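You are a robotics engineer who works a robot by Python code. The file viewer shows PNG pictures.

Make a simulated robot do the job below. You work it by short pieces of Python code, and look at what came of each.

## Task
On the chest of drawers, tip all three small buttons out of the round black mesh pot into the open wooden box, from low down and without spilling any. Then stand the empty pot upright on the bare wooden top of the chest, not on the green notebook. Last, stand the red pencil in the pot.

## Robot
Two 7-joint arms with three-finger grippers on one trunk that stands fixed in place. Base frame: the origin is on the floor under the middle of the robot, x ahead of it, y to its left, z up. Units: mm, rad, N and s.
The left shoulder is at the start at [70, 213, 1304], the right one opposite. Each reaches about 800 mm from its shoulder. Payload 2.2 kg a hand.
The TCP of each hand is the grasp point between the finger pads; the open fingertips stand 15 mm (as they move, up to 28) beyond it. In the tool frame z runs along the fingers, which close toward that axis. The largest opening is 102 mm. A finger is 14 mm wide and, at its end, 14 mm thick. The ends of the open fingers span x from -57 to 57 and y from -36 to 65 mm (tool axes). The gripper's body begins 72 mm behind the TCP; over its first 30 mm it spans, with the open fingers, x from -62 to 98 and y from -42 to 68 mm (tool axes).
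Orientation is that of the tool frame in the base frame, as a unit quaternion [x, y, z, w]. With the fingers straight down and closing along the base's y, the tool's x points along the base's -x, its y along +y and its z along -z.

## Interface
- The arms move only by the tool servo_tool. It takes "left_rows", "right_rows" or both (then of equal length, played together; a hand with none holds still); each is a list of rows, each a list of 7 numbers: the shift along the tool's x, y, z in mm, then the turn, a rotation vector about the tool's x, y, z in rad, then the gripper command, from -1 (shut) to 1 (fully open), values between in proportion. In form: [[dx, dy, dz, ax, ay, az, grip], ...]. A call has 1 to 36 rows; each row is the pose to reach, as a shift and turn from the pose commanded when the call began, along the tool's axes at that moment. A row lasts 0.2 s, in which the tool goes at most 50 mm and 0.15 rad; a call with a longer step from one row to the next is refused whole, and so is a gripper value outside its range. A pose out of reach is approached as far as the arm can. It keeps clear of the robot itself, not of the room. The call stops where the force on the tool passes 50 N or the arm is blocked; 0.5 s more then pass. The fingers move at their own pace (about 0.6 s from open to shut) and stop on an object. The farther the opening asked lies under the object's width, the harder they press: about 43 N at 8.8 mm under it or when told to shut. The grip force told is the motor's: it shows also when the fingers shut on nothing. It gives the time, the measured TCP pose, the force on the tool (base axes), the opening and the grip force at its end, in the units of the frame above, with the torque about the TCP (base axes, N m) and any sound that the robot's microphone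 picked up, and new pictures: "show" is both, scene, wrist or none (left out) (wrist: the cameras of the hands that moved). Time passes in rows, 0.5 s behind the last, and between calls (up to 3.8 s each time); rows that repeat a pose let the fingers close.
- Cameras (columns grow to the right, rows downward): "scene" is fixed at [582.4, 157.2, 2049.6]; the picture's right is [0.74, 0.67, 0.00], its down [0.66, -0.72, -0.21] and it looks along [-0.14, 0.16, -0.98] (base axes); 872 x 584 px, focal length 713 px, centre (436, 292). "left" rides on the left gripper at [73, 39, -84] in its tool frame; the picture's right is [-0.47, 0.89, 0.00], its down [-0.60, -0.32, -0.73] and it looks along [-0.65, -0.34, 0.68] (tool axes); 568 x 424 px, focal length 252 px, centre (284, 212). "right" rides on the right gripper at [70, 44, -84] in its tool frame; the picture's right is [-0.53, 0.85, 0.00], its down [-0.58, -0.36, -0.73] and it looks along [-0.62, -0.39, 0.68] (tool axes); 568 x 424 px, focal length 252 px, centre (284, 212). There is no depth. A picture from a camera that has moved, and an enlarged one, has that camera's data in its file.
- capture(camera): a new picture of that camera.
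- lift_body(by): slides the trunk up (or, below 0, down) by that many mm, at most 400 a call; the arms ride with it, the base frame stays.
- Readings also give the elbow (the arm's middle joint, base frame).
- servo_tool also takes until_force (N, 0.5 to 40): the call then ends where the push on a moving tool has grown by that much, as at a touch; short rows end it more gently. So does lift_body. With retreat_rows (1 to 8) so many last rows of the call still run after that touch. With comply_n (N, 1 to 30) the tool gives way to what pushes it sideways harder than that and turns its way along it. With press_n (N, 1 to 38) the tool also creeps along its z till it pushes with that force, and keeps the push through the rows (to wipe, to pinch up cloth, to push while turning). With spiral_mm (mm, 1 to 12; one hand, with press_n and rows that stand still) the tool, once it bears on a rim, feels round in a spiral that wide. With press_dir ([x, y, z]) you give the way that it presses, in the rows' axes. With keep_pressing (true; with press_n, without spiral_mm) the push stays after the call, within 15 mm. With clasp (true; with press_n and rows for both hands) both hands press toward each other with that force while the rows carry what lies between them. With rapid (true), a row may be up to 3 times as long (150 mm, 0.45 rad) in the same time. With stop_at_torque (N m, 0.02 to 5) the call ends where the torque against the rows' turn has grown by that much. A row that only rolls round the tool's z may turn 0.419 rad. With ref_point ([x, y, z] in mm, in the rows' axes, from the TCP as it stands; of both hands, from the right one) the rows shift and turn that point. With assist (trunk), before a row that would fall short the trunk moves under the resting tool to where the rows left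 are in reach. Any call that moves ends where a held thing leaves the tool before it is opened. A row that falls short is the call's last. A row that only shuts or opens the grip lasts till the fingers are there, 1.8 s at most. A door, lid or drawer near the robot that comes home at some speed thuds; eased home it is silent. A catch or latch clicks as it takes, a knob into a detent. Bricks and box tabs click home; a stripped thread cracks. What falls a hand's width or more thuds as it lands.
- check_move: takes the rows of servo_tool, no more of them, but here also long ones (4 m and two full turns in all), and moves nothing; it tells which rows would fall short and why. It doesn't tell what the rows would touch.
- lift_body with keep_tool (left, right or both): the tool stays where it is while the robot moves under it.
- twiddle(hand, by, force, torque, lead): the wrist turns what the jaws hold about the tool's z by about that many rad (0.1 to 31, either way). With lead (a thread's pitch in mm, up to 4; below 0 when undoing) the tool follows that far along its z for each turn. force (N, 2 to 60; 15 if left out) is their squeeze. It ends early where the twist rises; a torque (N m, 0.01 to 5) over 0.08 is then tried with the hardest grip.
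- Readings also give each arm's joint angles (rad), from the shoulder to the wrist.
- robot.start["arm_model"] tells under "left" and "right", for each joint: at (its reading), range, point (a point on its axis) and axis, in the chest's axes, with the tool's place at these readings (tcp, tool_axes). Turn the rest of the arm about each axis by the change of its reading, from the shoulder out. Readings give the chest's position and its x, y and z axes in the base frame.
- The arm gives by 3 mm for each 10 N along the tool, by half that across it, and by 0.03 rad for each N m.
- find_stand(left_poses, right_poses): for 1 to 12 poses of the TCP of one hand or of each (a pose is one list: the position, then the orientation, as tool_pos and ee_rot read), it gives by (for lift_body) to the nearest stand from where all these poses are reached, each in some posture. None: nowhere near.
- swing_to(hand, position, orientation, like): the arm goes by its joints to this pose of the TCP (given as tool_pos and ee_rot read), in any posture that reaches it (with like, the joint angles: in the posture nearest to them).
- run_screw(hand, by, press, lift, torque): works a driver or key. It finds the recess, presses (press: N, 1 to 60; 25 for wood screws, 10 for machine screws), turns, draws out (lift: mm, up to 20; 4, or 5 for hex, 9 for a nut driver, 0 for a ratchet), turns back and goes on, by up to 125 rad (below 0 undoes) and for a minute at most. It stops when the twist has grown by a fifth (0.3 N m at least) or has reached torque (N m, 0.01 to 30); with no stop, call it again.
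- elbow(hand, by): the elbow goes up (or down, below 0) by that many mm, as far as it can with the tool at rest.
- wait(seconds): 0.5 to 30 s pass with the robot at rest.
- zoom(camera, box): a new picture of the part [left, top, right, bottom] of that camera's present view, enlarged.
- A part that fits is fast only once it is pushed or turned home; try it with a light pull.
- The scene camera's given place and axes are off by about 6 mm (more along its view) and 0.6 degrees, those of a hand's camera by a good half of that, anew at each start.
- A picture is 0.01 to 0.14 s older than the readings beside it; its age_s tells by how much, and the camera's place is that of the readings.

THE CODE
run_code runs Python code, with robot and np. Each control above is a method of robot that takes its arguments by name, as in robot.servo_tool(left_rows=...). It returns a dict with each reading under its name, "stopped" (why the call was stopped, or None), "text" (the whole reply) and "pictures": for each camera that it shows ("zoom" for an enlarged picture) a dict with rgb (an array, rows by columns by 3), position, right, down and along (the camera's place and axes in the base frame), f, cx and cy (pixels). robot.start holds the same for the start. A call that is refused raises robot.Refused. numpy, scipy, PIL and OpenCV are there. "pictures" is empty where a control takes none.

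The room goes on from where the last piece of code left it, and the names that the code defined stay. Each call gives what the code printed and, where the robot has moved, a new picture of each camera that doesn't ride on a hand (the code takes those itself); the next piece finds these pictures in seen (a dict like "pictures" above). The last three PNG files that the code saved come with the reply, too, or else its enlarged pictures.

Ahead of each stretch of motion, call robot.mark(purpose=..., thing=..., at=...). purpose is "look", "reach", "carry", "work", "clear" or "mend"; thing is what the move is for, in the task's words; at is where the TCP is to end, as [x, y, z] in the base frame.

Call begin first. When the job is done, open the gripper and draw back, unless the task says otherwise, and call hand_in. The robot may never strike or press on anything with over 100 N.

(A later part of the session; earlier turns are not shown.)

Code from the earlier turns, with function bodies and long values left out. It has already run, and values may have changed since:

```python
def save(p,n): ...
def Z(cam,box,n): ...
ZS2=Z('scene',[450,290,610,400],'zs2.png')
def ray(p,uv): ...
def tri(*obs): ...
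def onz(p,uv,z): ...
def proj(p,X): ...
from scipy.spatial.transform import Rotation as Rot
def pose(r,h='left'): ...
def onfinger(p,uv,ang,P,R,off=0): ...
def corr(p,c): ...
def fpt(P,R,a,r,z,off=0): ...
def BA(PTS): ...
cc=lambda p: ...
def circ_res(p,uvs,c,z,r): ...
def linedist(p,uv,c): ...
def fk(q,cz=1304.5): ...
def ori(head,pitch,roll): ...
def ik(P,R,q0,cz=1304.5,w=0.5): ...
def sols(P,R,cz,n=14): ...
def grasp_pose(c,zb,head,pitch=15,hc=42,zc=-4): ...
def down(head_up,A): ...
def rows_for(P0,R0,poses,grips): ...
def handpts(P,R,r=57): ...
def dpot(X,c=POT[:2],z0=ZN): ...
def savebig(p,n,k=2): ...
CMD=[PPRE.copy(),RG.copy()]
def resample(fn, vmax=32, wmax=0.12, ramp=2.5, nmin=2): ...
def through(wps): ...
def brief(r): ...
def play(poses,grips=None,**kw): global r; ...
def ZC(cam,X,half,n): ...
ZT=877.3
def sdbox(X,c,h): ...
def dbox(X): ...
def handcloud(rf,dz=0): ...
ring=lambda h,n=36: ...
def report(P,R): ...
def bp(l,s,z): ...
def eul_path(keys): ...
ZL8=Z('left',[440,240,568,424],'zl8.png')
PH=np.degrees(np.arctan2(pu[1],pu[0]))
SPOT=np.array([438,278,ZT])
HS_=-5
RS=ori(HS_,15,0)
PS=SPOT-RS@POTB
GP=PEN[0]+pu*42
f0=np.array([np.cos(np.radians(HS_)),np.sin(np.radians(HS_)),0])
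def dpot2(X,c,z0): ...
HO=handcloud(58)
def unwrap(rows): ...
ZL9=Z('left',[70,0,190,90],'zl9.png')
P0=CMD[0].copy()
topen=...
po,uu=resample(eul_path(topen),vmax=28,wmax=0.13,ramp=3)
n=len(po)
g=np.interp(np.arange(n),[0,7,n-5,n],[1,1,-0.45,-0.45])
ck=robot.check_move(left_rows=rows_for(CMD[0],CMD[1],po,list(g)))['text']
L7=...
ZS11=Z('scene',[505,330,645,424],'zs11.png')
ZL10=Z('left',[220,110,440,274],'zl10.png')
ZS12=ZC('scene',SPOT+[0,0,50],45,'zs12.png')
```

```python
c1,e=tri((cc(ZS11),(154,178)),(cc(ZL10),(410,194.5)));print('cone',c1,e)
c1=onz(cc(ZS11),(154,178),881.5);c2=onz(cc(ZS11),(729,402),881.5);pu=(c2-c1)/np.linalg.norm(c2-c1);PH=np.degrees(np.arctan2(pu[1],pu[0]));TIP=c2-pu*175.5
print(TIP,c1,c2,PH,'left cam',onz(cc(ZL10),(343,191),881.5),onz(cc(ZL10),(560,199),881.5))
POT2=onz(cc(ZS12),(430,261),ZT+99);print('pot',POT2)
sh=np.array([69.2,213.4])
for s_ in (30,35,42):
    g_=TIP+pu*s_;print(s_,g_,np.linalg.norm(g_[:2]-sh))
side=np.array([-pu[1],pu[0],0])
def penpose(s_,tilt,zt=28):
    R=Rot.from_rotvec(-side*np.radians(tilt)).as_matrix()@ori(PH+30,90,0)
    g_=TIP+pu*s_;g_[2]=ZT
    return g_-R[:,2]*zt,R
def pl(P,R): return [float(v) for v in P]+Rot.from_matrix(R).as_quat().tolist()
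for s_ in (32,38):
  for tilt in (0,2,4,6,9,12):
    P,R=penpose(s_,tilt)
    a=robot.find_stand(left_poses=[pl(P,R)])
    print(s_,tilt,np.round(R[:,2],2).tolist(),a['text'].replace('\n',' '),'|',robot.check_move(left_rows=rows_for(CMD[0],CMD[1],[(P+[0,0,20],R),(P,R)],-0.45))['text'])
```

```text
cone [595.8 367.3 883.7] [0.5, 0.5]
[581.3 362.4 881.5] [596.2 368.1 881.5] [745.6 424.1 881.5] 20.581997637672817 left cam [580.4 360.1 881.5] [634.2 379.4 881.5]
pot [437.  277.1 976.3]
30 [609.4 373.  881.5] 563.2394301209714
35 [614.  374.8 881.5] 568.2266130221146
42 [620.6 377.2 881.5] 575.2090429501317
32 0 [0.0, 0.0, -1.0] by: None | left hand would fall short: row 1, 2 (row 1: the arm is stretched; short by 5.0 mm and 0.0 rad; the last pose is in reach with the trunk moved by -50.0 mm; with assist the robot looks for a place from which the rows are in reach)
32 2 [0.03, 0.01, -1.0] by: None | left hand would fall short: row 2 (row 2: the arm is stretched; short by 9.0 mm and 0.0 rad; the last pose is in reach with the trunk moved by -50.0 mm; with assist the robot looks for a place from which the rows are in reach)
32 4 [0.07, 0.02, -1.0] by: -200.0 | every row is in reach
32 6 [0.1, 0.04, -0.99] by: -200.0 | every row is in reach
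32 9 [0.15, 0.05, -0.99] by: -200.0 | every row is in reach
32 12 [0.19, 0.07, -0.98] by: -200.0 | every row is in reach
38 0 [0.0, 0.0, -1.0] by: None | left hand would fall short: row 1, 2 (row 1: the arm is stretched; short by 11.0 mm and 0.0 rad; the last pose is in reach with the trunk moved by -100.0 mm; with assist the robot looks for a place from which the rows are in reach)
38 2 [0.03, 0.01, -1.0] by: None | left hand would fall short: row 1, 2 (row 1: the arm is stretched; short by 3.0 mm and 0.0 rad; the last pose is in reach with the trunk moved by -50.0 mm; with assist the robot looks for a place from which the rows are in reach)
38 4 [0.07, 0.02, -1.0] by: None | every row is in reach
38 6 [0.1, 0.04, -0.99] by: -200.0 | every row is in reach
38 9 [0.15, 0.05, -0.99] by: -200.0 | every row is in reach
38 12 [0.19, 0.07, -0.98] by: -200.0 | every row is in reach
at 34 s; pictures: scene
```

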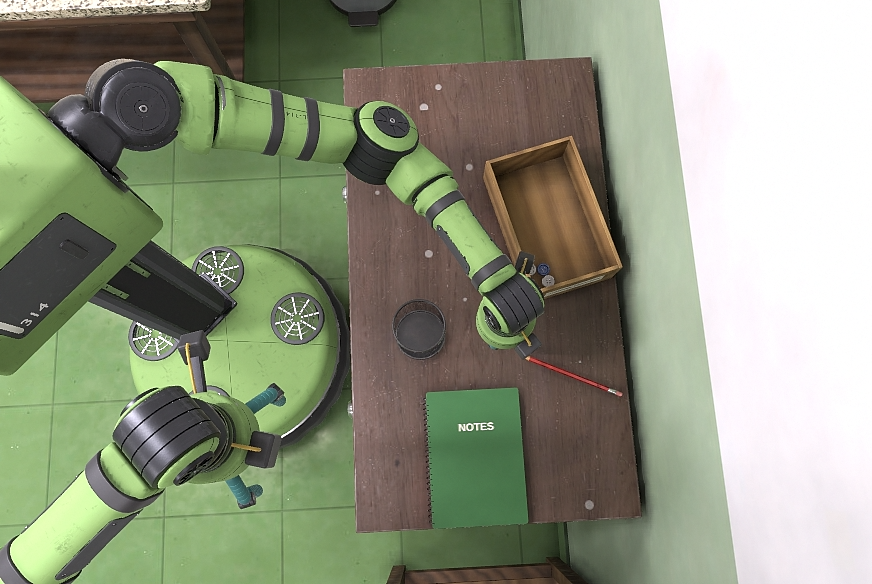

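```python
PPN,RPN=penpose(36,2,28);PPN=PPN-side*0.8
robot.mark(purpose='reach',thing='red pencil',at=PPN.tolist())
r=robot.lift_body(by=-120,keep_tool='left');brief(r)
Pm,Rm=pose(r);print(Pm-CMD[0],r['left_elbow'])
tgt=PPN+[0,0,14]
pq,_=resample(through([tuple(CMD),(tgt,RPN)]),vmax=25,ramp=2)
ck=robot.check_move(left_rows=rows_for(CMD[0],CMD[1],pq+[(PPN,RPN)],-0.45))['text'];print(ck)
if 'every row is in reach' in ck and np.linalg.norm(Pm-CMD[0])<6:
    play(pq)
    L8=robot.capture(camera='left')['pictures']['left'];L8['cam']=1;savebig(L8,'l8.png')
    ZL11=Z('left',[200,110,380,244],'zl11.png');ZL11['cam']=1
```

```text
t 36.8 stop None pos [529.5, 362.5, 927.1] F [0.0, -0.3, -1.0] T [0.0, -0.01, 0.01] w 26.4 gf 0.1 q [0.986, 0.831, -0.747, 1.372, 1.107, -1.831, -0.384] chest [1.4, -1.0, 1186.0]
[-2.2 -0.1 -0.2] [262.6, 422.7, 1082.5]
every row is in reach
t 38.6 stop None pos [613.2, 373.2, 918.5] F [-0.2, 0.3, -0.1] T [0.03, -0.02, -0.05] w 26.4 gf 0.1 q [1.229, 0.555, -0.834, 0.731, 0.949, -1.665, -0.663] chest [1.2, -0.9, 1186.0]
  > left joints allow a turn about the tool's z of: [2.269, -3.84]
  meas-cmd [-1.1 -0.8 -0.8] [0.2 4.8 1.8]
zl11.png (424, 568, 3) 796.6 265.1 322.4
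at 39 s; pictures: scene, l8.png, zl11.png
```

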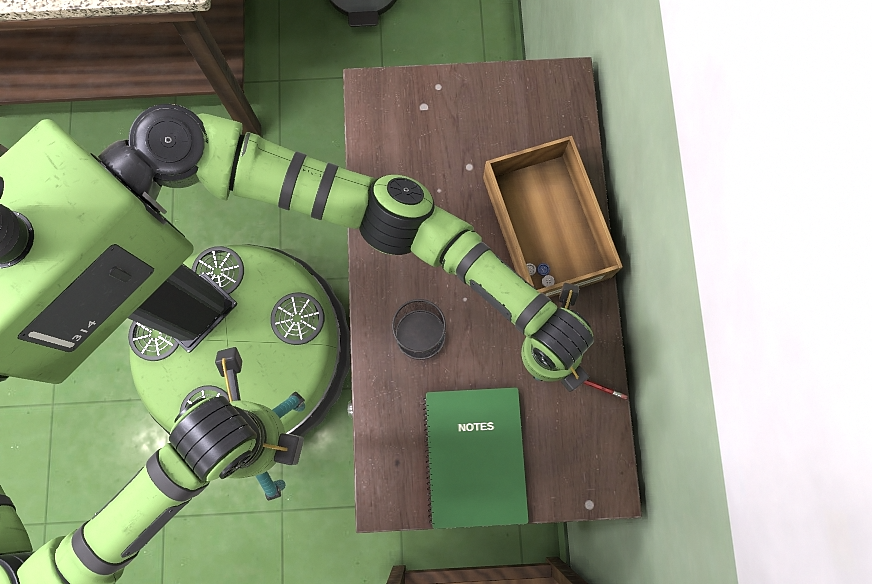

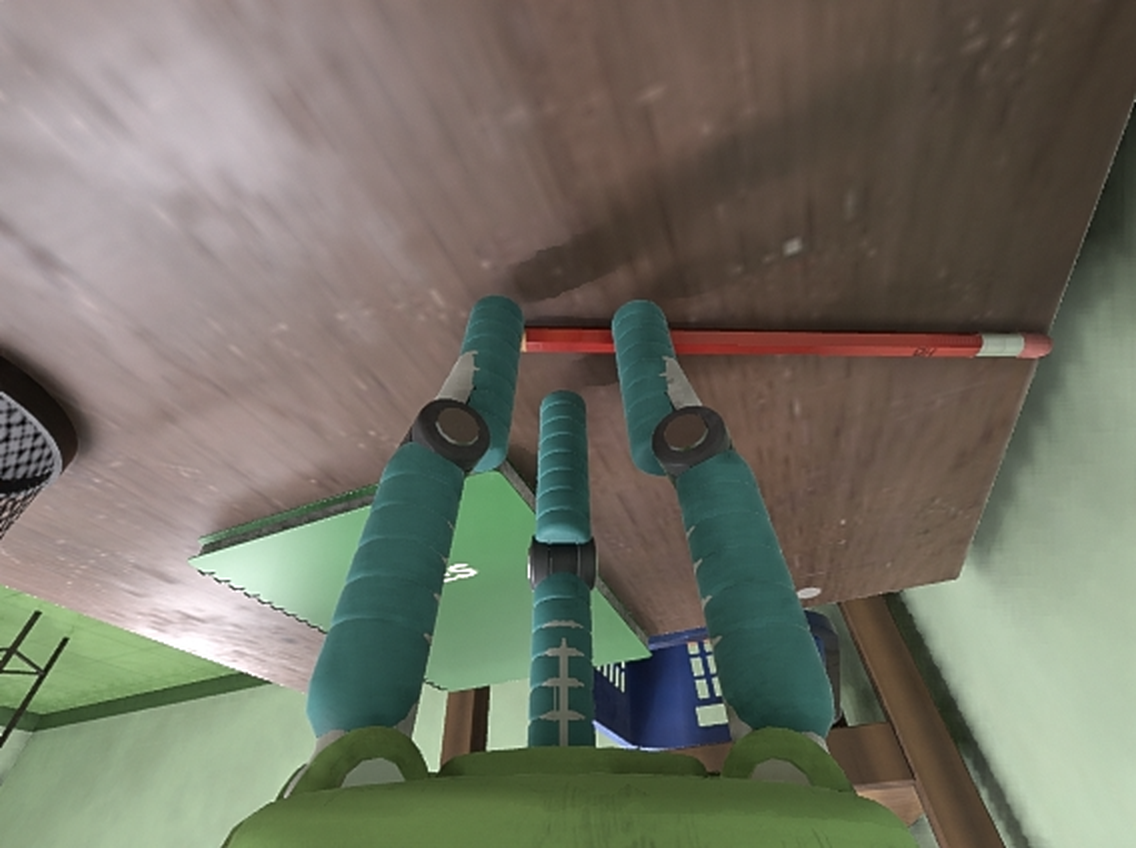

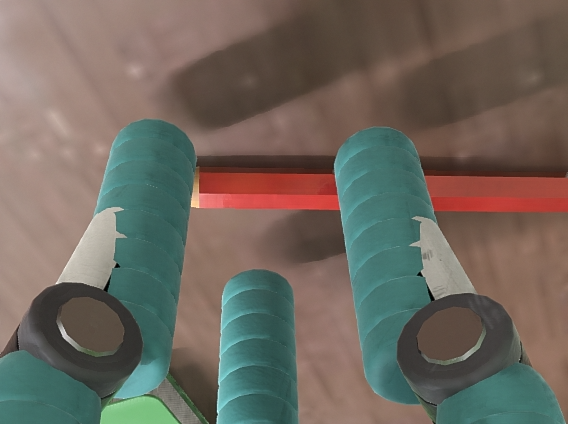

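```python
ZS13=Z('scene',[505,330,645,424],'zs13.png');ZS13['cam']=0
P8,R8=pose(r)
for z in (881,883):
    a=onz(cc(ZL11),(198,190),z);b=onz(cc(L8),(525,173),z);u=(b-a)/np.linalg.norm(b-a)
    tipc=P8+R8[:,2]*(P8[2]-z)
    print(z,'cone',a,'end',b,np.linalg.norm(b-a),np.degrees(np.arctan2(u[1],u[0])),'axis pt rel cone along',(tipc-a)@u,'side',(tipc-a)@np.array([-u[1],u[0],0]))
print('spot',tri((cc(ZS11),(466,197)),(cc(L8),(396.5,123.5)),(cc(L7),(519.5,151))))
for n,uv,a in [('tip',(155,158),-30),('tip',(375,165),90)]:
    print(onfinger(cc(ZL11),uv,a,P8,R8))
```

```text
zs13.png (584, 872, 3) 4428.5 -427.6 -236.1
881 cone [604.8 363.5 881. ] end [761.1 421.9 881. ] 166.85003584877632 20.478390035844573 axis pt rel cone along 12.497641271945884 side 6.25681380099634
883 cone [604.3 365.  883. ] end [758.  422.4 883. ] 164.1310654677873 20.47839003584454 axis pt rel cone along 12.377458403946584 side 4.749464882496442
spot (array([660.1, 418.6, 880.3]), [1.1, 1.3, 0.8])
[21.3 22.8]
[20.1 23.7]
at 39 s; pictures: zs13.png
```

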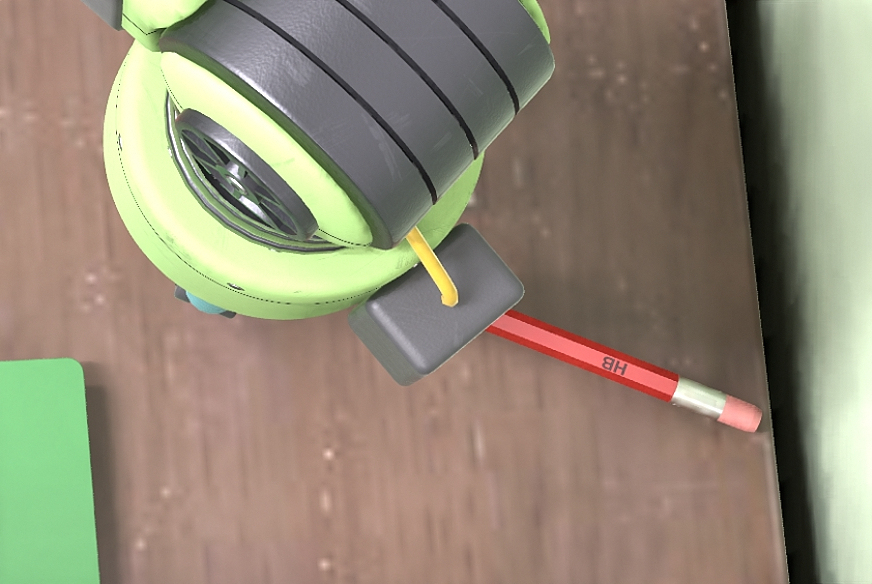

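```python
c2=onz(cc(ZS13),(760,420),881.5);TIP=c2-pu*175.5;print(c2,TIP)
P0=CMD[0].copy();d=pu*7+side*2.5
ps=[(P0+d*0.5,RPN),(P0+d+[0,0,-0.5],RPN)]+[(P0+d+[0,0,-0.5-2.0*k],RPN) for k in range(1,11)]
ck=robot.check_move(left_rows=rows_for(CMD[0],CMD[1],ps,-0.28))['text'];print(ck)
if 'every row is in reach' in ck:
    play(ps,-0.28,until_force=2.5)
    CMD[0]=np.array([*(P0+d)[:2],CMD[0][2]]);CMD[1]=RPN
    L9=robot.capture(camera='left')['pictures']['left'];L9['cam']=1;savebig(L9,'l9.png')
    ZL12=Z('left',[200,110,380,244],'zl12.png');ZL12['cam']=1
    ZS14=Z('scene',[505,330,645,424],'zs14.png');ZS14['cam']=0
```

```text
[754.5 425.9 881.5] [590.2 364.2 881.5]
every row is in reach
t 41.0 stop stopped in row 9 (left hand): the force on the tool changed by as much as was asked; the commanded pose now lies on the row's line, as far along as the tool got pos [617.7, 378.5, 907.9] F [0.1, 0.3, -0.1] T [0.03, 0.01, -0.02] w 34.4 gf 0.0 q [1.236, 0.536, -0.834, 0.658, 0.942, -1.623, -0.705] chest [1.3, -1.1, 1185.9]
  > left joints allow a turn about the tool's z of: [2.269, -3.84]
  > stopped in row 9 (left hand): the force on the tool changed by as much as was asked; the commanded pose now lies on the row's line, as far along as the tool got
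  meas-cmd [0. 0. 0.] [0. 0. 0.]
zl12.png (424, 568, 3) 796.6 265.1 322.4
zs14.png (584, 872, 3) 4428.5 -427.6 -236.1
at 41 s; pictures: scene, l9.png, zl12.png, zs14.png
```

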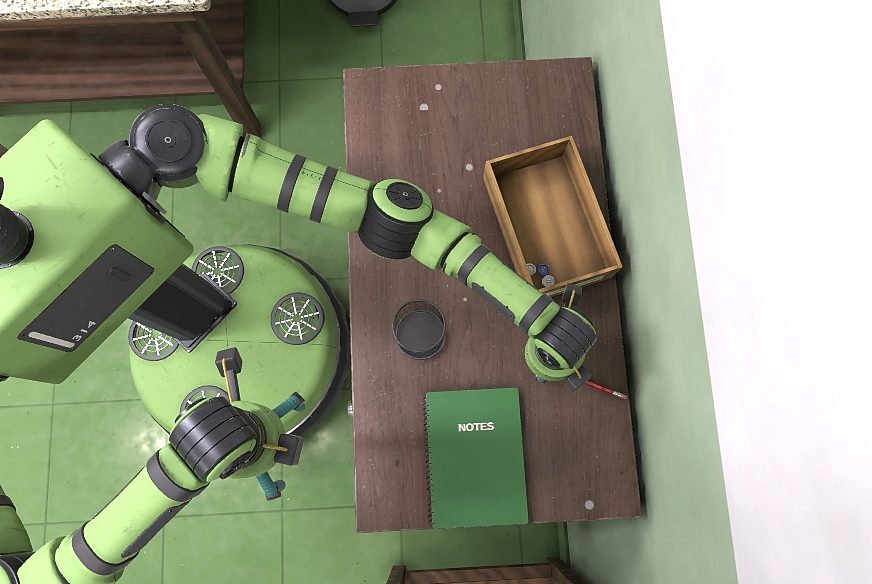

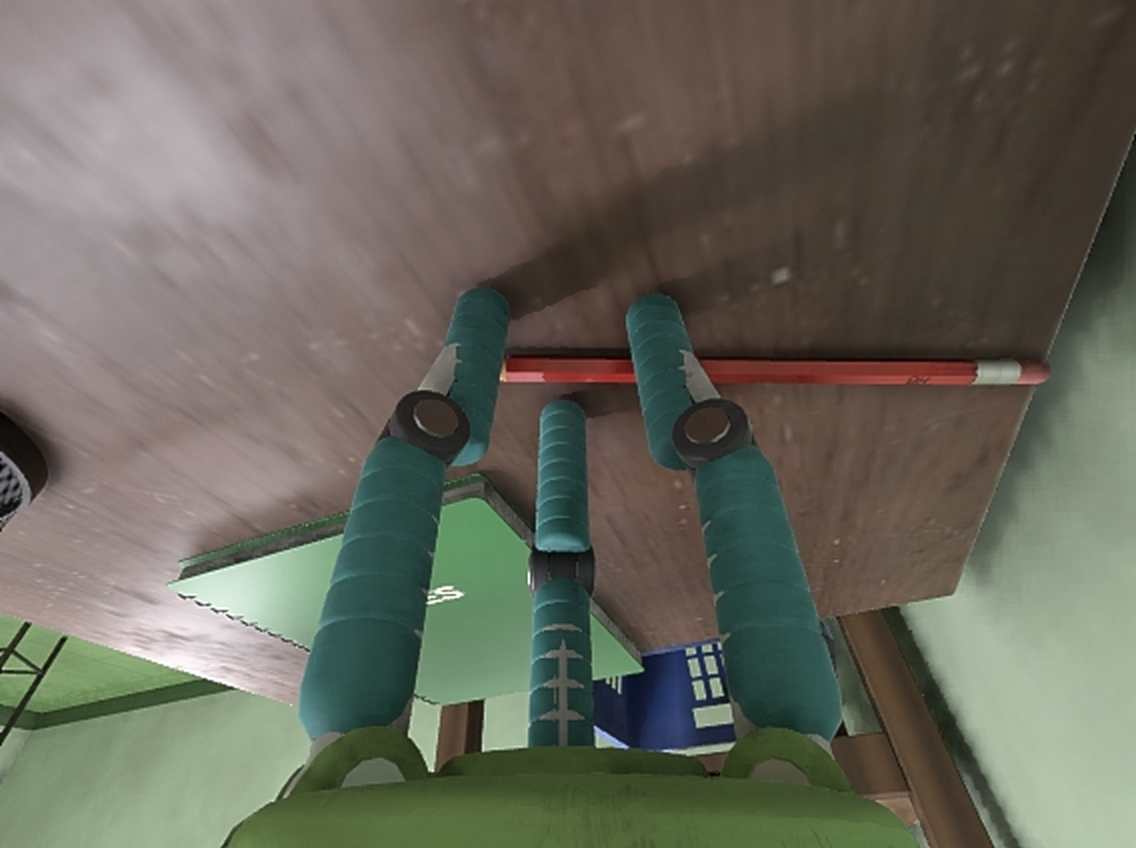

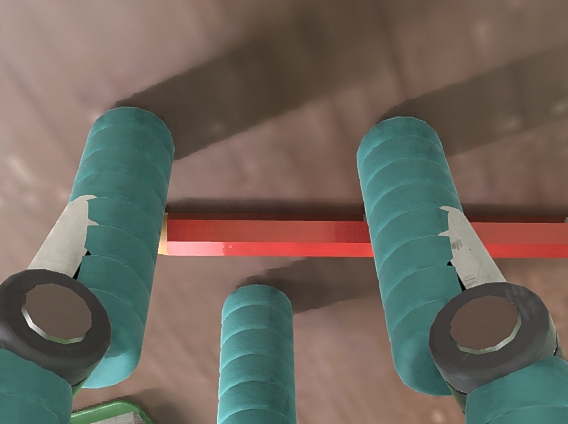

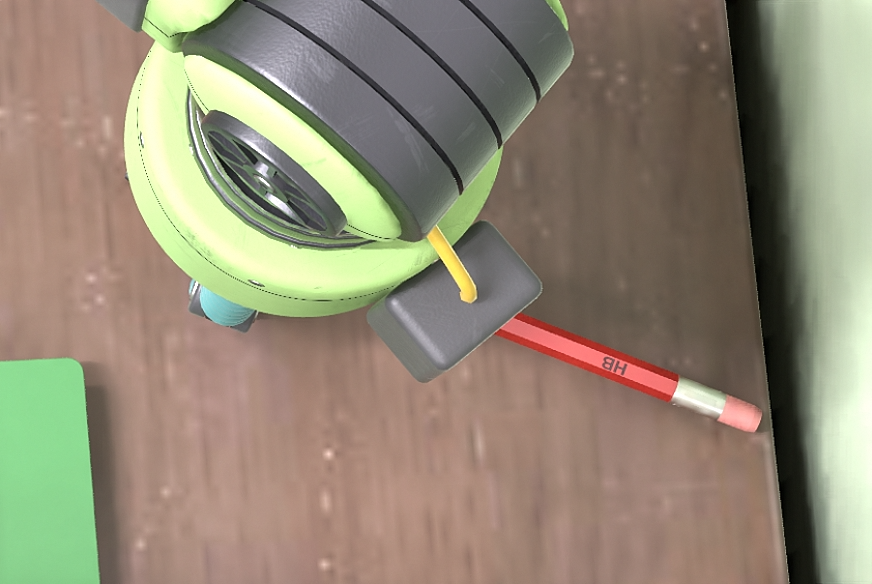

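```python
play([tuple(CMD)],-0.86)
L10=robot.capture(camera='left')['pictures']['left'];L10['cam']=1;savebig(L10,'l10.png')
ZL13=Z('left',[200,110,380,244],'zl13.png');ZL13['cam']=1
ZS15=Z('scene',[505,330,645,424],'zs15.png');ZS15['cam']=0
```

```text
t 41.5 stop None pos [617.6, 378.6, 907.9] F [-0.6, 0.0, -0.1] T [0.01, 0.0, -0.04] w 10.7 gf 26.7 q [1.234, 0.536, -0.833, 0.658, 0.942, -1.623, -0.705] chest [1.3, -1.0, 1186.0]
  > left joints allow a turn about the tool's z of: [2.269, -3.84]
  meas-cmd [-2.4 -0.2  0. ] [ 1.3 -4.1  3.5]
zl13.png (424, 568, 3) 796.6 265.1 322.4
zs15.png (584, 872, 3) 4428.5 -427.6 -236.1
at 42 s; pictures: scene, l10.png, zl13.png, zs15.png
```

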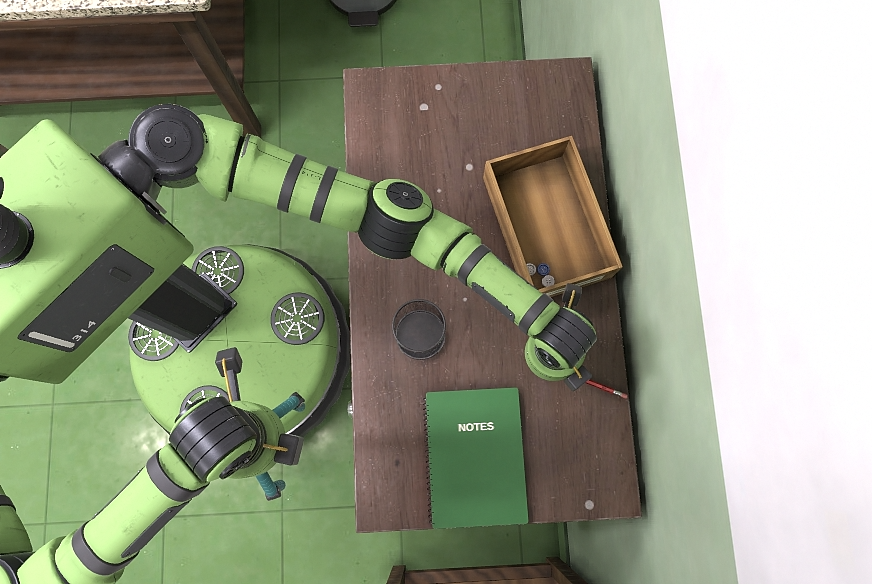

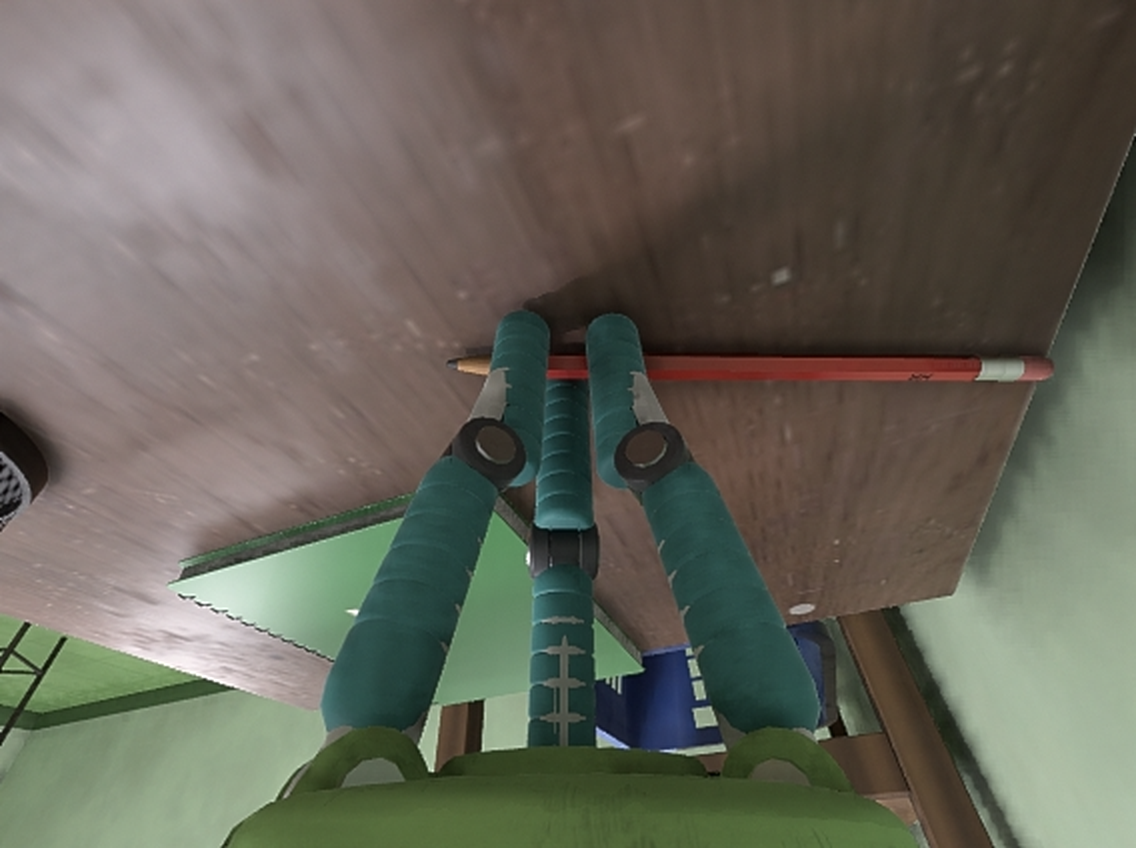

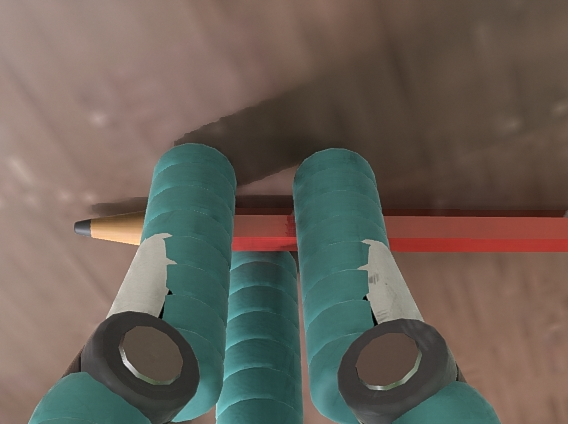

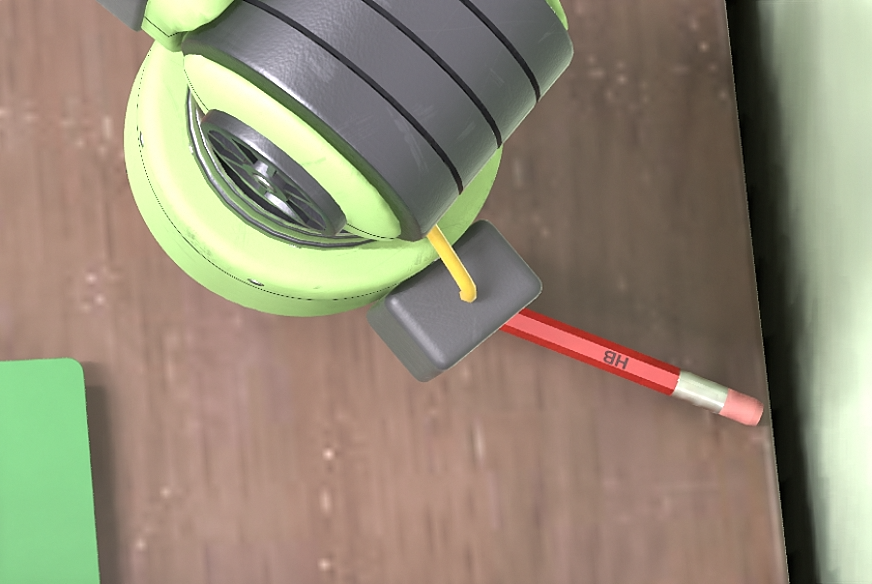

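```python
P10,R10=pose(r)
# pencil in the tool frame, from the hand camera
ee=onz(cc(L10),(526,184.5),884.5);tt=onz(cc(ZL13),(75,228),884);print(tt,ee,np.linalg.norm(ee-tt))
ud=(ee-tt)/np.linalg.norm(ee-tt);ee=tt+ud*175.5
TT=R10.T@(tt-P10);EE=R10.T@(ee-P10);print(TT,EE)
def penpts(P,R): return np.array([P+R@(TT+(EE-TT)*t) for t in np.linspace(0,1,36)])
def plan(hi,pit=14):
    RI=ori(hi,pit,150);fz=np.array([np.cos(np.radians(hi)),np.sin(np.radians(hi)),0])
    dv=RI@(TT-EE);dv/=np.linalg.norm(dv);lean=np.arccos(dv[2])
    E=np.array([*POT2[:2],ZT+3])+fz*(30-97*np.tan(lean));PI=E-RI@EE
    P0=CMD[0]
    keys=[(P0,(PH-180,92,150)),(P0-pu*10+[0,0,34],(PH-180,92,150)),(np.array([555,345,1015.]),(-146,78,150)),(np.array([478,312,1108.]),(hi-30,42,150)),(PI+[4,0,128],(hi-2,pit+2,150)),(PI+[0,0,112],(hi,pit,150))]
    ps,_=resample(eul_path(keys),vmax=26,wmax=0.10,ramp=3)
    return ps,PI,RI,np.degrees(lean)
for hi in (-95,-85,-75,-60):
    ps,PI,RI,ln=plan(hi)
    print(hi,len(ps),PI,ln,robot.check_move(left_rows=rows_for(CMD[0],CMD[1],ps+[(PI,RI),(PI-RI[:,2]*60+[0,0,40],RI)],-0.86))['text'])
    q=np.array(r['left_joint angles'])
    for P,R in ps[3::4]+[ps[-1],(PI,RI)]:
        q,e=ik(P,R,q,1186);pp_=penpts(P,R);H=handcloud(14,11);Hw=H[:,:3]@R.T+P
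        print('   ',P,np.round(q,2).tolist(),round(e,1),'elb',fk(q,1186)[2][3],'pen-box %.0f pen-pot %.0f wall %.0f hand-box %.0f hand-pot %.0f'%(dbox(pp_).min()-4,dpot2(pp_,POT2,ZT).min()-4,(1198-(pp_[:,0]+pp_[:,1]).max())/1.414,(dbox(Hw)-H[:,3]).min(),(dpot2(Hw,POT2,ZT)-H[:,3]).min()))
```

```text
[587.1 362.1 884. ] [751.4 424.2 884.5] 175.64954876119072
[ 13.4 -32.9  22.7] [-73.4 119.5  28.5]
-95 24 [ 431.9  262.  1023.2] 12.116831743796428 every row is in reach
    [598.1 368.9 964.4] [1.26, 0.61, -0.8, 0.88, 0.98, -1.82, -0.57] 0.0 elb [ 322.4  369.3 1124.7] pen-box 86 pen-pot 105 wall 35 hand-box 74 hand-pot 117
    [ 544.3  340.3 1028.4] [1.49, 0.7, -1.18, 0.9, 1.52, -1.99, -0.19] 0.0 elb [ 317.   388.5 1178.1] pen-box 88 pen-pot 55 wall 96 hand-box 92 hand-pot 66
    [ 502.1  324.4 1080.3] [1.83, 0.73, -1.9, 0.79, 2.31, -1.99, -0.09] 0.0 elb [ 307.1  394.  1239.8] pen-box 56 pen-pot 79 wall 164 hand-box 145 hand-pot 78
    [ 469.4  303.6 1118.1] [1.84, 0.88, -1.88, 0.93, 2.63, -1.99, 0.22] 0.0 elb [ 277.3  428.9 1234.1] pen-box 88 pen-pot 53 wall 240 hand-box 161 hand-pot 111
    [ 446.6  270.1 1145.7] [1.81, 1.15, -1.78, 1.32, 2.84, -1.67, 0.52] 0.0 elb [ 216.   477.1 1215.2] pen-box 163 pen-pot 26 wall 315 hand-box 178 hand-pot 142
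    [ 431.9  262.  1135.2] [1.39, 1.32, -1.34, 1.53, 2.84, -1.46, 0.6] 0.0 elb [ 172.   498.3 1173.9] pen-box 193 pen-pot 28 wall 349 hand-box 161 hand-pot 115
    [ 431.9  262.  1135.2] [1.39, 1.32, -1.34, 1.53, 2.84, -1.46, 0.6] 0.0 elb [ 172.   498.3 1173.9] pen-box 193 pen-pot 28 wall 349 hand-box 161 hand-pot 115
    [ 431.9  262.  1023.2] [1.18, 1.27, -1.43, 1.46, 2.84, -1.41, 0.31] 0.0 elb [ 180.   492.6 1144.9] pen-box 189 pen-pot 4 wall 349 hand-box 73 hand-pot 21
-85 25 [ 434.6  261.3 1023.2] 12.116831743796428 every row is in reach
    [597.9 368.9 964.5] [1.26, 0.61, -0.8, 0.88, 0.98, -1.82, -0.57] 0.0 elb [ 322.4  369.3 1124.7] pen-box 86 pen-pot 105 wall 35 hand-box 74 hand-pot 117
    [ 545.3  340.7 1027.1] [1.48, 0.7, -1.16, 0.9, 1.5, -1.99, -0.18] 0.0 elb [ 316.9  388.6 1176. ] pen-box 88 pen-pot 55 wall 95 hand-box 91 hand-pot 66
    [ 507.1  326.6 1073.9] [1.72, 0.79, -1.61, 0.86, 2.11, -1.99, 0.05] 0.0 elb [ 301.1  406.3 1219.8] pen-box 51 pen-pot 78 wall 154 hand-box 138 hand-pot 75
    [ 476.7  311.  1109.5] [1.7, 0.95, -1.55, 1.01, 2.42, -1.94, 0.38] 0.0 elb [ 266.   442.9 1211.2] pen-box 68 pen-pot 64 wall 222 hand-box 158 hand-pot 101
    [ 454.3  278.2 1139.5] [1.65, 1.2, -1.52, 1.37, 2.69, -1.61, 0.65] 0.0 elb [ 204.6  484.4 1198.4] pen-box 144 pen-pot 20 wall 298 hand-box 175 hand-pot 136
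    [ 435.4  261.3 1139.3] [1.4, 1.42, -1.36, 1.67, 2.84, -1.27, 0.66] 0.0 elb [ 142.   507.5 1179.8] pen-box 192 pen-pot 31 wall 347 hand-box 170 hand-pot 120
    [ 434.6  261.3 1135.2] [1.33, 1.43, -1.3, 1.68, 2.84, -1.26, 0.65] 0.0 elb [ 139.7  508.  1177.1] pen-box 192 pen-pot 28 wall 348 hand-box 166 hand-pot 115
    [ 434.6  261.3 1023.2] [0.98, 1.37, -1.24, 1.61, 2.84, -1.2, 0.35] 0.0 elb [ 147.9  503.2 1145. ] pen-box 189 pen-pot 4 wall 348 hand-box 77 hand-pot 21
-75 26 [ 437.3  261.1 1023.2] 12.116831743796428 every row is in reach
    [597.5 368.6 965.2] [1.26, 0.61, -0.8, 0.88, 0.98, -1.82, -0.57] 0.0 elb [ 322.4  369.4 1124.9] pen-box 86 pen-pot 104 wall 36 hand-box 74 hand-pot 117
    [ 545.3  340.7 1027. ] [1.48, 0.71, -1.15, 0.9, 1.5, -1.99, -0.17] 0.0 elb [ 316.7  388.9 1175.4] pen-box 87 pen-pot 55 wall 95 hand-box 91 hand-pot 66
    [ 511.   328.2 1068.8] [1.64, 0.81, -1.43, 0.91, 1.98, -1.99, 0.14] 0.0 elb [ 297.7  412.2 1205.8] pen-box 48 pen-pot 77 wall 147 hand-box 132 hand-pot 73
    [ 483.8  316.  1101.1] [1.6, 0.99, -1.36, 1.08, 2.27, -1.9, 0.5] 0.0 elb [ 258.   450.6 1197.4] pen-box 53 pen-pot 70 wall 208 hand-box 156 hand-pot 93
    [ 461.4  288.1 1131.7] [1.53, 1.24, -1.33, 1.41, 2.55, -1.56, 0.76] 0.0 elb [ 194.5  489.5 1187.3] pen-box 124 pen-pot 26 wall 280 hand-box 171 hand-pot 127
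    [ 440.9  261.1 1151. ] [1.45, 1.5, -1.37, 1.79, 2.8, -1.1, 0.77] 0.0 elb [ 119.8  512.1 1185.8] pen-box 190 pen-pot 40 wall 342 hand-box 186 hand-pot 133
    [ 437.3  261.1 1135.2] [1.29, 1.54, -1.28, 1.83, 2.84, -1.04, 0.69] 0.0 elb [ 108.8  513.7 1183.4] pen-box 191 pen-pot 28 wall 347 hand-box 170 hand-pot 115
    [ 437.3  261.1 1023.2] [0.54, 1.44, -0.81, 1.76, 2.84, -0.99, 0.39] 0.0 elb [ 117.3  509.8 1145.5] pen-box 188 pen-pot 4 wall 347 hand-box 84 hand-pot 21
-60 28 [ 441.4  261.8 1023.2] 12.116831743796428 every row is in reach
    [597.2 368.4 965.6] [1.26, 0.61, -0.8, 0.88, 0.99, -1.82, -0.57] 0.0 elb [ 322.4  369.4 1125.1] pen-box 86 pen-pot 104 wall 36 hand-box 74 hand-pot 117
    [ 546.   341.  1026.2] [1.47, 0.7, -1.14, 0.91, 1.49, -1.99, -0.17] 0.0 elb [ 316.6  388.9 1174.1] pen-box 87 pen-pot 55 wall 94 hand-box 90 hand-pot 66
    [ 516.3  330.2 1061.9] [1.56, 0.82, -1.27, 0.95, 1.86, -1.99, 0.21] 0.0 elb [ 296.1  414.8 1192.4] pen-box 46 pen-pot 75 wall 138 hand-box 124 hand-pot 70
    [ 493.9  321.7 1088.4] [1.51, 1.0, -1.2, 1.15, 2.11, -1.86, 0.6] 0.0 elb [ 254.7  453.4 1184.8] pen-box 34 pen-pot 76 wall 190 hand-box 154 hand-pot 82
    [ 472.8  306.  1115.6] [1.42, 1.25, -1.16, 1.45, 2.35, -1.54, 0.88] 0.0 elb [ 189.1  491.8 1179.4] pen-box 89 pen-pot 51 wall 252 hand-box 164 hand-pot 108
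    [ 455.1  271.1 1144.7] [1.35, 1.52, -1.2, 1.83, 2.58, -1.03, 0.98] 0.0 elb [ 114.5  513.  1186.6] pen-box 164 pen-pot 26 wall 319 hand-box 189 hand-pot 140
    [ 441.4  261.8 1135.2] [1.32, 1.67, -1.33, 2.05, 2.81, -0.7, 0.78] 0.0 elb [  68.3  516.2 1193.5] pen-box 190 pen-pot 28 wall 345 hand-box 180 hand-pot 115
    [ 441.4  261.8 1135.2] [1.32, 1.67, -1.33, 2.05, 2.81, -0.7, 0.78] 0.0 elb [  68.3  516.2 1193.5] pen-box 190 pen-pot 28 wall 345 hand-box 180 hand-pot 115
    [ 441.4  261.8 1023.2] [2.24, 1.68, -2.55, 2.0, 2.84, -0.63, 0.45] 9.3 elb [  71.8  514.9 1157.2] pen-box 186 pen-pot 4 wall 345 hand-box 103 hand-pot 21
at 42 s; pictures: scene
```

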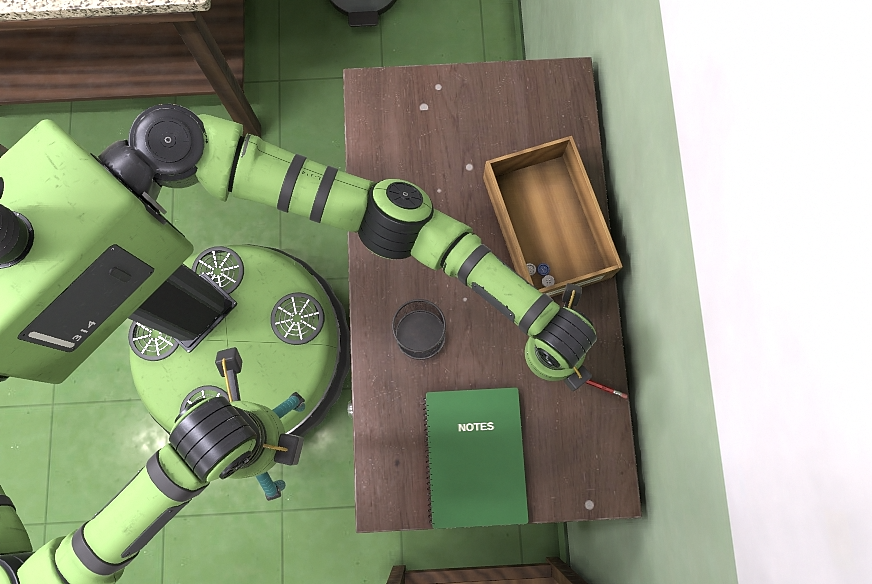

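```python
def plan2(hi,pit=15):
    _,PI,RI,ln=plan(hi,pit);P0=CMD[0];ro0=hi-(PH-180-150)
    wps=[(P0,CMD[1]),(P0-pu*10+[0,0,32],CMD[1]),(np.array([562,345,1005.]),ori(hi+10,72,ro0+10-12)),(np.array([490,298,1108.]),ori(hi,36,150+(ro0-150)*0.38)),(PI+[5,2,130],ori(hi,pit+1,152)),(PI+[0,0,112],RI)]
    ps,_=resample(through(wps),vmax=26,wmax=0.10,ramp=3)
    return ps,PI,RI,ln
for hi in (-80,-70):
    ps,PI,RI,ln=plan2(hi)
    print(hi,len(ps),PI,ln,robot.check_move(left_rows=rows_for(CMD[0],CMD[1],ps+[(PI,RI),(PI-RI[:,2]*60+[0,0,40],RI)],-0.86))['text'])
    q=np.array(r['left_joint angles'])
    for P,R in ps[1::2]+[ps[-1],(PI,RI)]:
        q,e=ik(P,R,q,1186);pp_=penpts(P,R);H=handcloud(14,11);Hw=H[:,:3]@R.T+P
        print('   ',P,np.round(q,2).tolist(),round(e,1),'elb',fk(q,1186)[2][3],'pen-box %.0f pen-pot %.0f penz %.0f wall %.0f hand-box %.0f hand-pot %.0f'%(dbox(pp_).min()-4,dpot2(pp_,POT2,ZT).min()-4,pp_[:,2].min(),(1198-(pp_[:,0]+pp_[:,1]).max())/1.414,(dbox(Hw)-H[:,3]).min(),(dpot2(Hw,POT2,ZT)-H[:,3]).min()))
```

```text
-80 25 [ 436.1  260.5 1023.1] 13.116490932938152 every row is in reach
    [616.  377.6 924.3] [1.25, 0.55, -0.83, 0.7, 0.95, -1.66, -0.69] 0.0 elb [ 330.7  352.5 1119.4] pen-box 86 pen-pot 126 penz 900 wall 18 hand-box 43 hand-pot 120
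    [596.1 367.2 964.1] [1.21, 0.66, -0.76, 0.96, 1.03, -1.79, -0.54] 0.0 elb [ 312.   381.7 1116.4] pen-box 89 pen-pot 103 penz 940 wall 38 hand-box 73 hand-pot 114
    [574.1 352.9 990.1] [1.12, 0.75, -0.62, 1.15, 1.18, -1.84, -0.36] 0.0 elb [ 289.8  406.1 1106.5] pen-box 98 pen-pot 76 penz 961 wall 60 hand-box 82 hand-pot 95
    [ 553.3  339.4 1017.4] [1.07, 0.8, -0.51, 1.25, 1.32, -1.88, -0.17] 0.0 elb [ 275.8  419.1 1101.9] pen-box 104 pen-pot 58 penz 975 wall 84 hand-box 92 hand-pot 71
    [ 536.5  328.7 1042.6] [1.03, 0.82, -0.41, 1.3, 1.45, -1.91, 0.01] 0.0 elb [ 267.2  426.3 1099.3] pen-box 105 pen-pot 65 penz 984 wall 107 hand-box 108 hand-pot 64
    [ 522.2  319.5 1064.5] [0.99, 0.84, -0.32, 1.34, 1.58, -1.92, 0.2] 0.0 elb [ 258.4  432.3 1094.7] pen-box 97 pen-pot 83 penz 989 wall 132 hand-box 128 hand-pot 73
    [ 508.7  310.6 1084.5] [0.93, 0.86, -0.24, 1.38, 1.71, -1.9, 0.39] 0.0 elb [ 247.9  438.  1087.7] pen-box 84 pen-pot 92 penz 991 wall 160 hand-box 152 hand-pot 83
    [ 494.4  301.  1103. ] [0.85, 0.88, -0.14, 1.45, 1.83, -1.85, 0.58] 0.0 elb [ 234.6  443.7 1078.2] pen-box 83 pen-pot 87 penz 994 wall 192 hand-box 157 hand-pot 96
    [ 478.9  289.8 1120.7] [0.76, 0.9, -0.06, 1.53, 1.94, -1.78, 0.79] 0.0 elb [ 220.5  448.2 1067.9] pen-box 100 pen-pot 67 penz 997 wall 231 hand-box 163 hand-pot 113
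    [ 464.   278.1 1137.4] [0.67, 0.91, 0.02, 1.6, 2.05, -1.71, 0.98] 0.0 elb [ 207.6  451.1 1058.4] pen-box 131 pen-pot 35 penz 1003 wall 273 hand-box 173 hand-pot 131
    [ 448.1  266.4 1150.9] [0.56, 0.91, 0.1, 1.69, 2.14, -1.62, 1.17] 0.0 elb [ 191.8  453.3 1046.9] pen-box 171 pen-pot 30 penz 1010 wall 319 hand-box 184 hand-pot 140
    [ 436.9  260.7 1139.3] [0.44, 0.9, 0.17, 1.76, 2.16, -1.57, 1.24] 0.0 elb [ 174.4  451.9 1031.3] pen-box 190 pen-pot 32 penz 996 wall 345 hand-box 174 hand-pot 121
    [ 436.1  260.5 1135.1] [0.42, 0.89, 0.18, 1.76, 2.16, -1.57, 1.23] 0.0 elb [ 172.   451.3 1028.8] pen-box 191 pen-pot 30 penz 992 wall 347 hand-box 170 hand-pot 117
    [ 436.1  260.5 1023.1] [0.2, 0.78, 0.19, 1.69, 2.06, -1.56, 0.95] 0.0 elb [138.3 430.  985.6] pen-box 187 pen-pot 4 penz 880 wall 347 hand-box 84 hand-pot 21
-70 26 [ 439.   260.5 1023.1] 13.116490932938152 every row is in reach
    [616.  377.5 924.6] [1.25, 0.55, -0.83, 0.7, 0.95, -1.66, -0.68] 0.0 elb [ 330.6  352.7 1119.4] pen-box 86 pen-pot 126 penz 901 wall 18 hand-box 43 hand-pot 120
    [595.5 366.9 964.9] [1.2, 0.67, -0.75, 0.99, 1.03, -1.79, -0.53] 0.0 elb [ 309.8  384.3 1114.8] pen-box 89 pen-pot 102 penz 941 wall 38 hand-box 73 hand-pot 113
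    [572.9 352.2 991.5] [1.09, 0.77, -0.61, 1.22, 1.18, -1.81, -0.32] 0.0 elb [ 283.   411.9 1102.5] pen-box 98 pen-pot 76 penz 967 wall 61 hand-box 82 hand-pot 93
    [ 552.2  338.7 1019. ] [1.02, 0.83, -0.49, 1.35, 1.32, -1.83, -0.12] 0.0 elb [ 265.1  427.1 1096.6] pen-box 105 pen-pot 58 penz 985 wall 83 hand-box 92 hand-pot 71
    [ 536.1  328.6 1042.8] [0.97, 0.87, -0.38, 1.42, 1.45, -1.83, 0.06] 0.0 elb [ 252.7  436.1 1092.5] pen-box 106 pen-pot 64 penz 994 wall 103 hand-box 107 hand-pot 65
    [ 522.8  320.1 1063.2] [0.91, 0.89, -0.29, 1.47, 1.56, -1.82, 0.25] 0.0 elb [ 240.8  443.1 1087.1] pen-box 98 pen-pot 82 penz 998 wall 124 hand-box 127 hand-pot 72
    [ 510.4  312.  1081.5] [0.83, 0.91, -0.19, 1.53, 1.67, -1.78, 0.43] 0.0 elb [ 228.2  449.  1080.1] pen-box 83 pen-pot 94 penz 999 wall 149 hand-box 151 hand-pot 83
    [ 497.8  303.4 1098.6] [0.75, 0.93, -0.09, 1.59, 1.77, -1.72, 0.62] 0.0 elb [ 214.4  453.9 1071.8] pen-box 76 pen-pot 94 penz 999 wall 178 hand-box 159 hand-pot 93
    [ 483.9  293.4 1115.3] [0.65, 0.94, 0.01, 1.66, 1.86, -1.66, 0.81] 0.0 elb [ 200.6  457.2 1062.5] pen-box 86 pen-pot 79 penz 999 wall 214 hand-box 164 hand-pot 107
    [ 471.   282.7 1131.3] [0.57, 0.94, 0.09, 1.72, 1.95, -1.6, 1.0] 0.0 elb [ 189.1  458.4 1053.5] pen-box 113 pen-pot 51 penz 1002 wall 253 hand-box 173 hand-pot 124
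    [ 458.   271.8 1145.5] [0.48, 0.93, 0.18, 1.8, 2.01, -1.52, 1.19] 0.0 elb [ 176.7  457.9 1042.6] pen-box 149 pen-pot 27 penz 1007 wall 295 hand-box 185 hand-pot 141
    [ 442.9  262.  1151.8] [0.37, 0.9, 0.27, 1.88, 2.06, -1.45, 1.36] 0.0 elb [ 160.3  455.1 1027.3] pen-box 187 pen-pot 39 penz 1009 wall 337 hand-box 190 hand-pot 134
    [ 439.   260.5 1135.1] [0.29, 0.87, 0.31, 1.9, 2.05, -1.44, 1.35] 0.0 elb [ 150.2  450.3 1015.2] pen-box 190 pen-pot 30 penz 992 wall 345 hand-box 175 hand-pot 117
    [ 439.   260.5 1135.1] [0.29, 0.87, 0.31, 1.9, 2.05, -1.44, 1.35] 0.0 elb [ 150.2  450.3 1015.2] pen-box 190 pen-pot 30 penz 992 wall 345 hand-box 175 hand-pot 117
    [ 439.   260.5 1023.1] [0.07, 0.73, 0.31, 1.84, 1.96, -1.44, 1.06] 0.0 elb [112.6 421.2 969.8] pen-box 186 pen-pot 4 penz 880 wall 345 hand-box 93 hand-pot 21
at 42 s; pictures: scene
```

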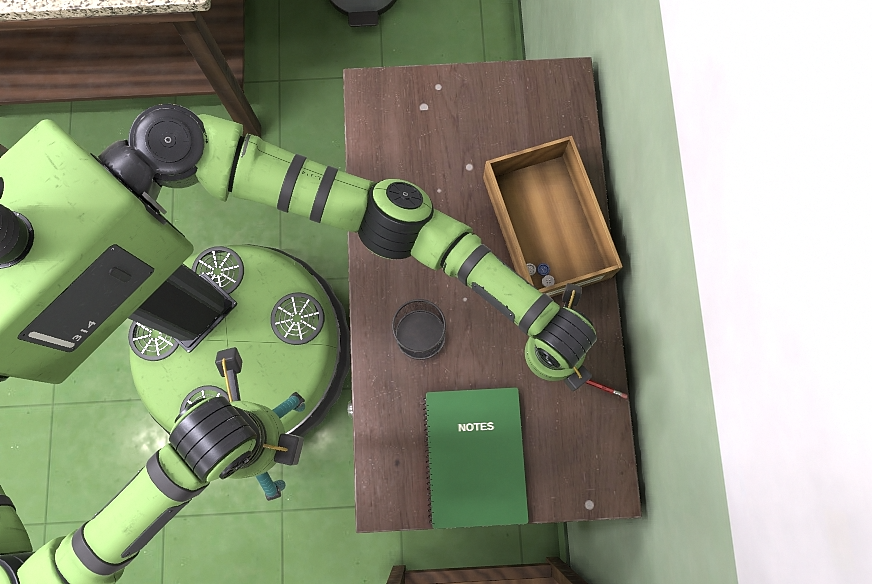

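```python
HI=-78
ps,PI,RI,ln=plan2(HI)
robot.mark(purpose='carry',thing='red pencil into the pot',at=PI.tolist())
play(ps);print(r['left_elbow'])
L11=robot.capture(camera='left')['pictures']['left'];L11['cam']=1;savebig(L11,'l11.png')
ZS16=ZC('scene',np.array([437,277,1040]),70,'zs16.png')
```

```text
t 47.1 stop None pos [435.6, 261.0, 1134.8] F [-0.7, 0.7, 0.5] T [0.0, -0.01, -0.01] w 10.7 gf 26.4 q [0.337, 1.107, 0.068, 1.792, 2.337, -1.361, 1.112] chest [1.3, -1.1, 1186.4]
  > left joints allow a turn about the tool's z of: [4.363, -2.094]
  meas-cmd [-1.   0.6 -0.3] [-2.1  4.  -0. ]
[140.1, 483.5, 1065.7]
zs16.png (584, 872, 3) 2973.4 513.2 187.7
at 47 s; pictures: scene, l11.png, zs16.png
```

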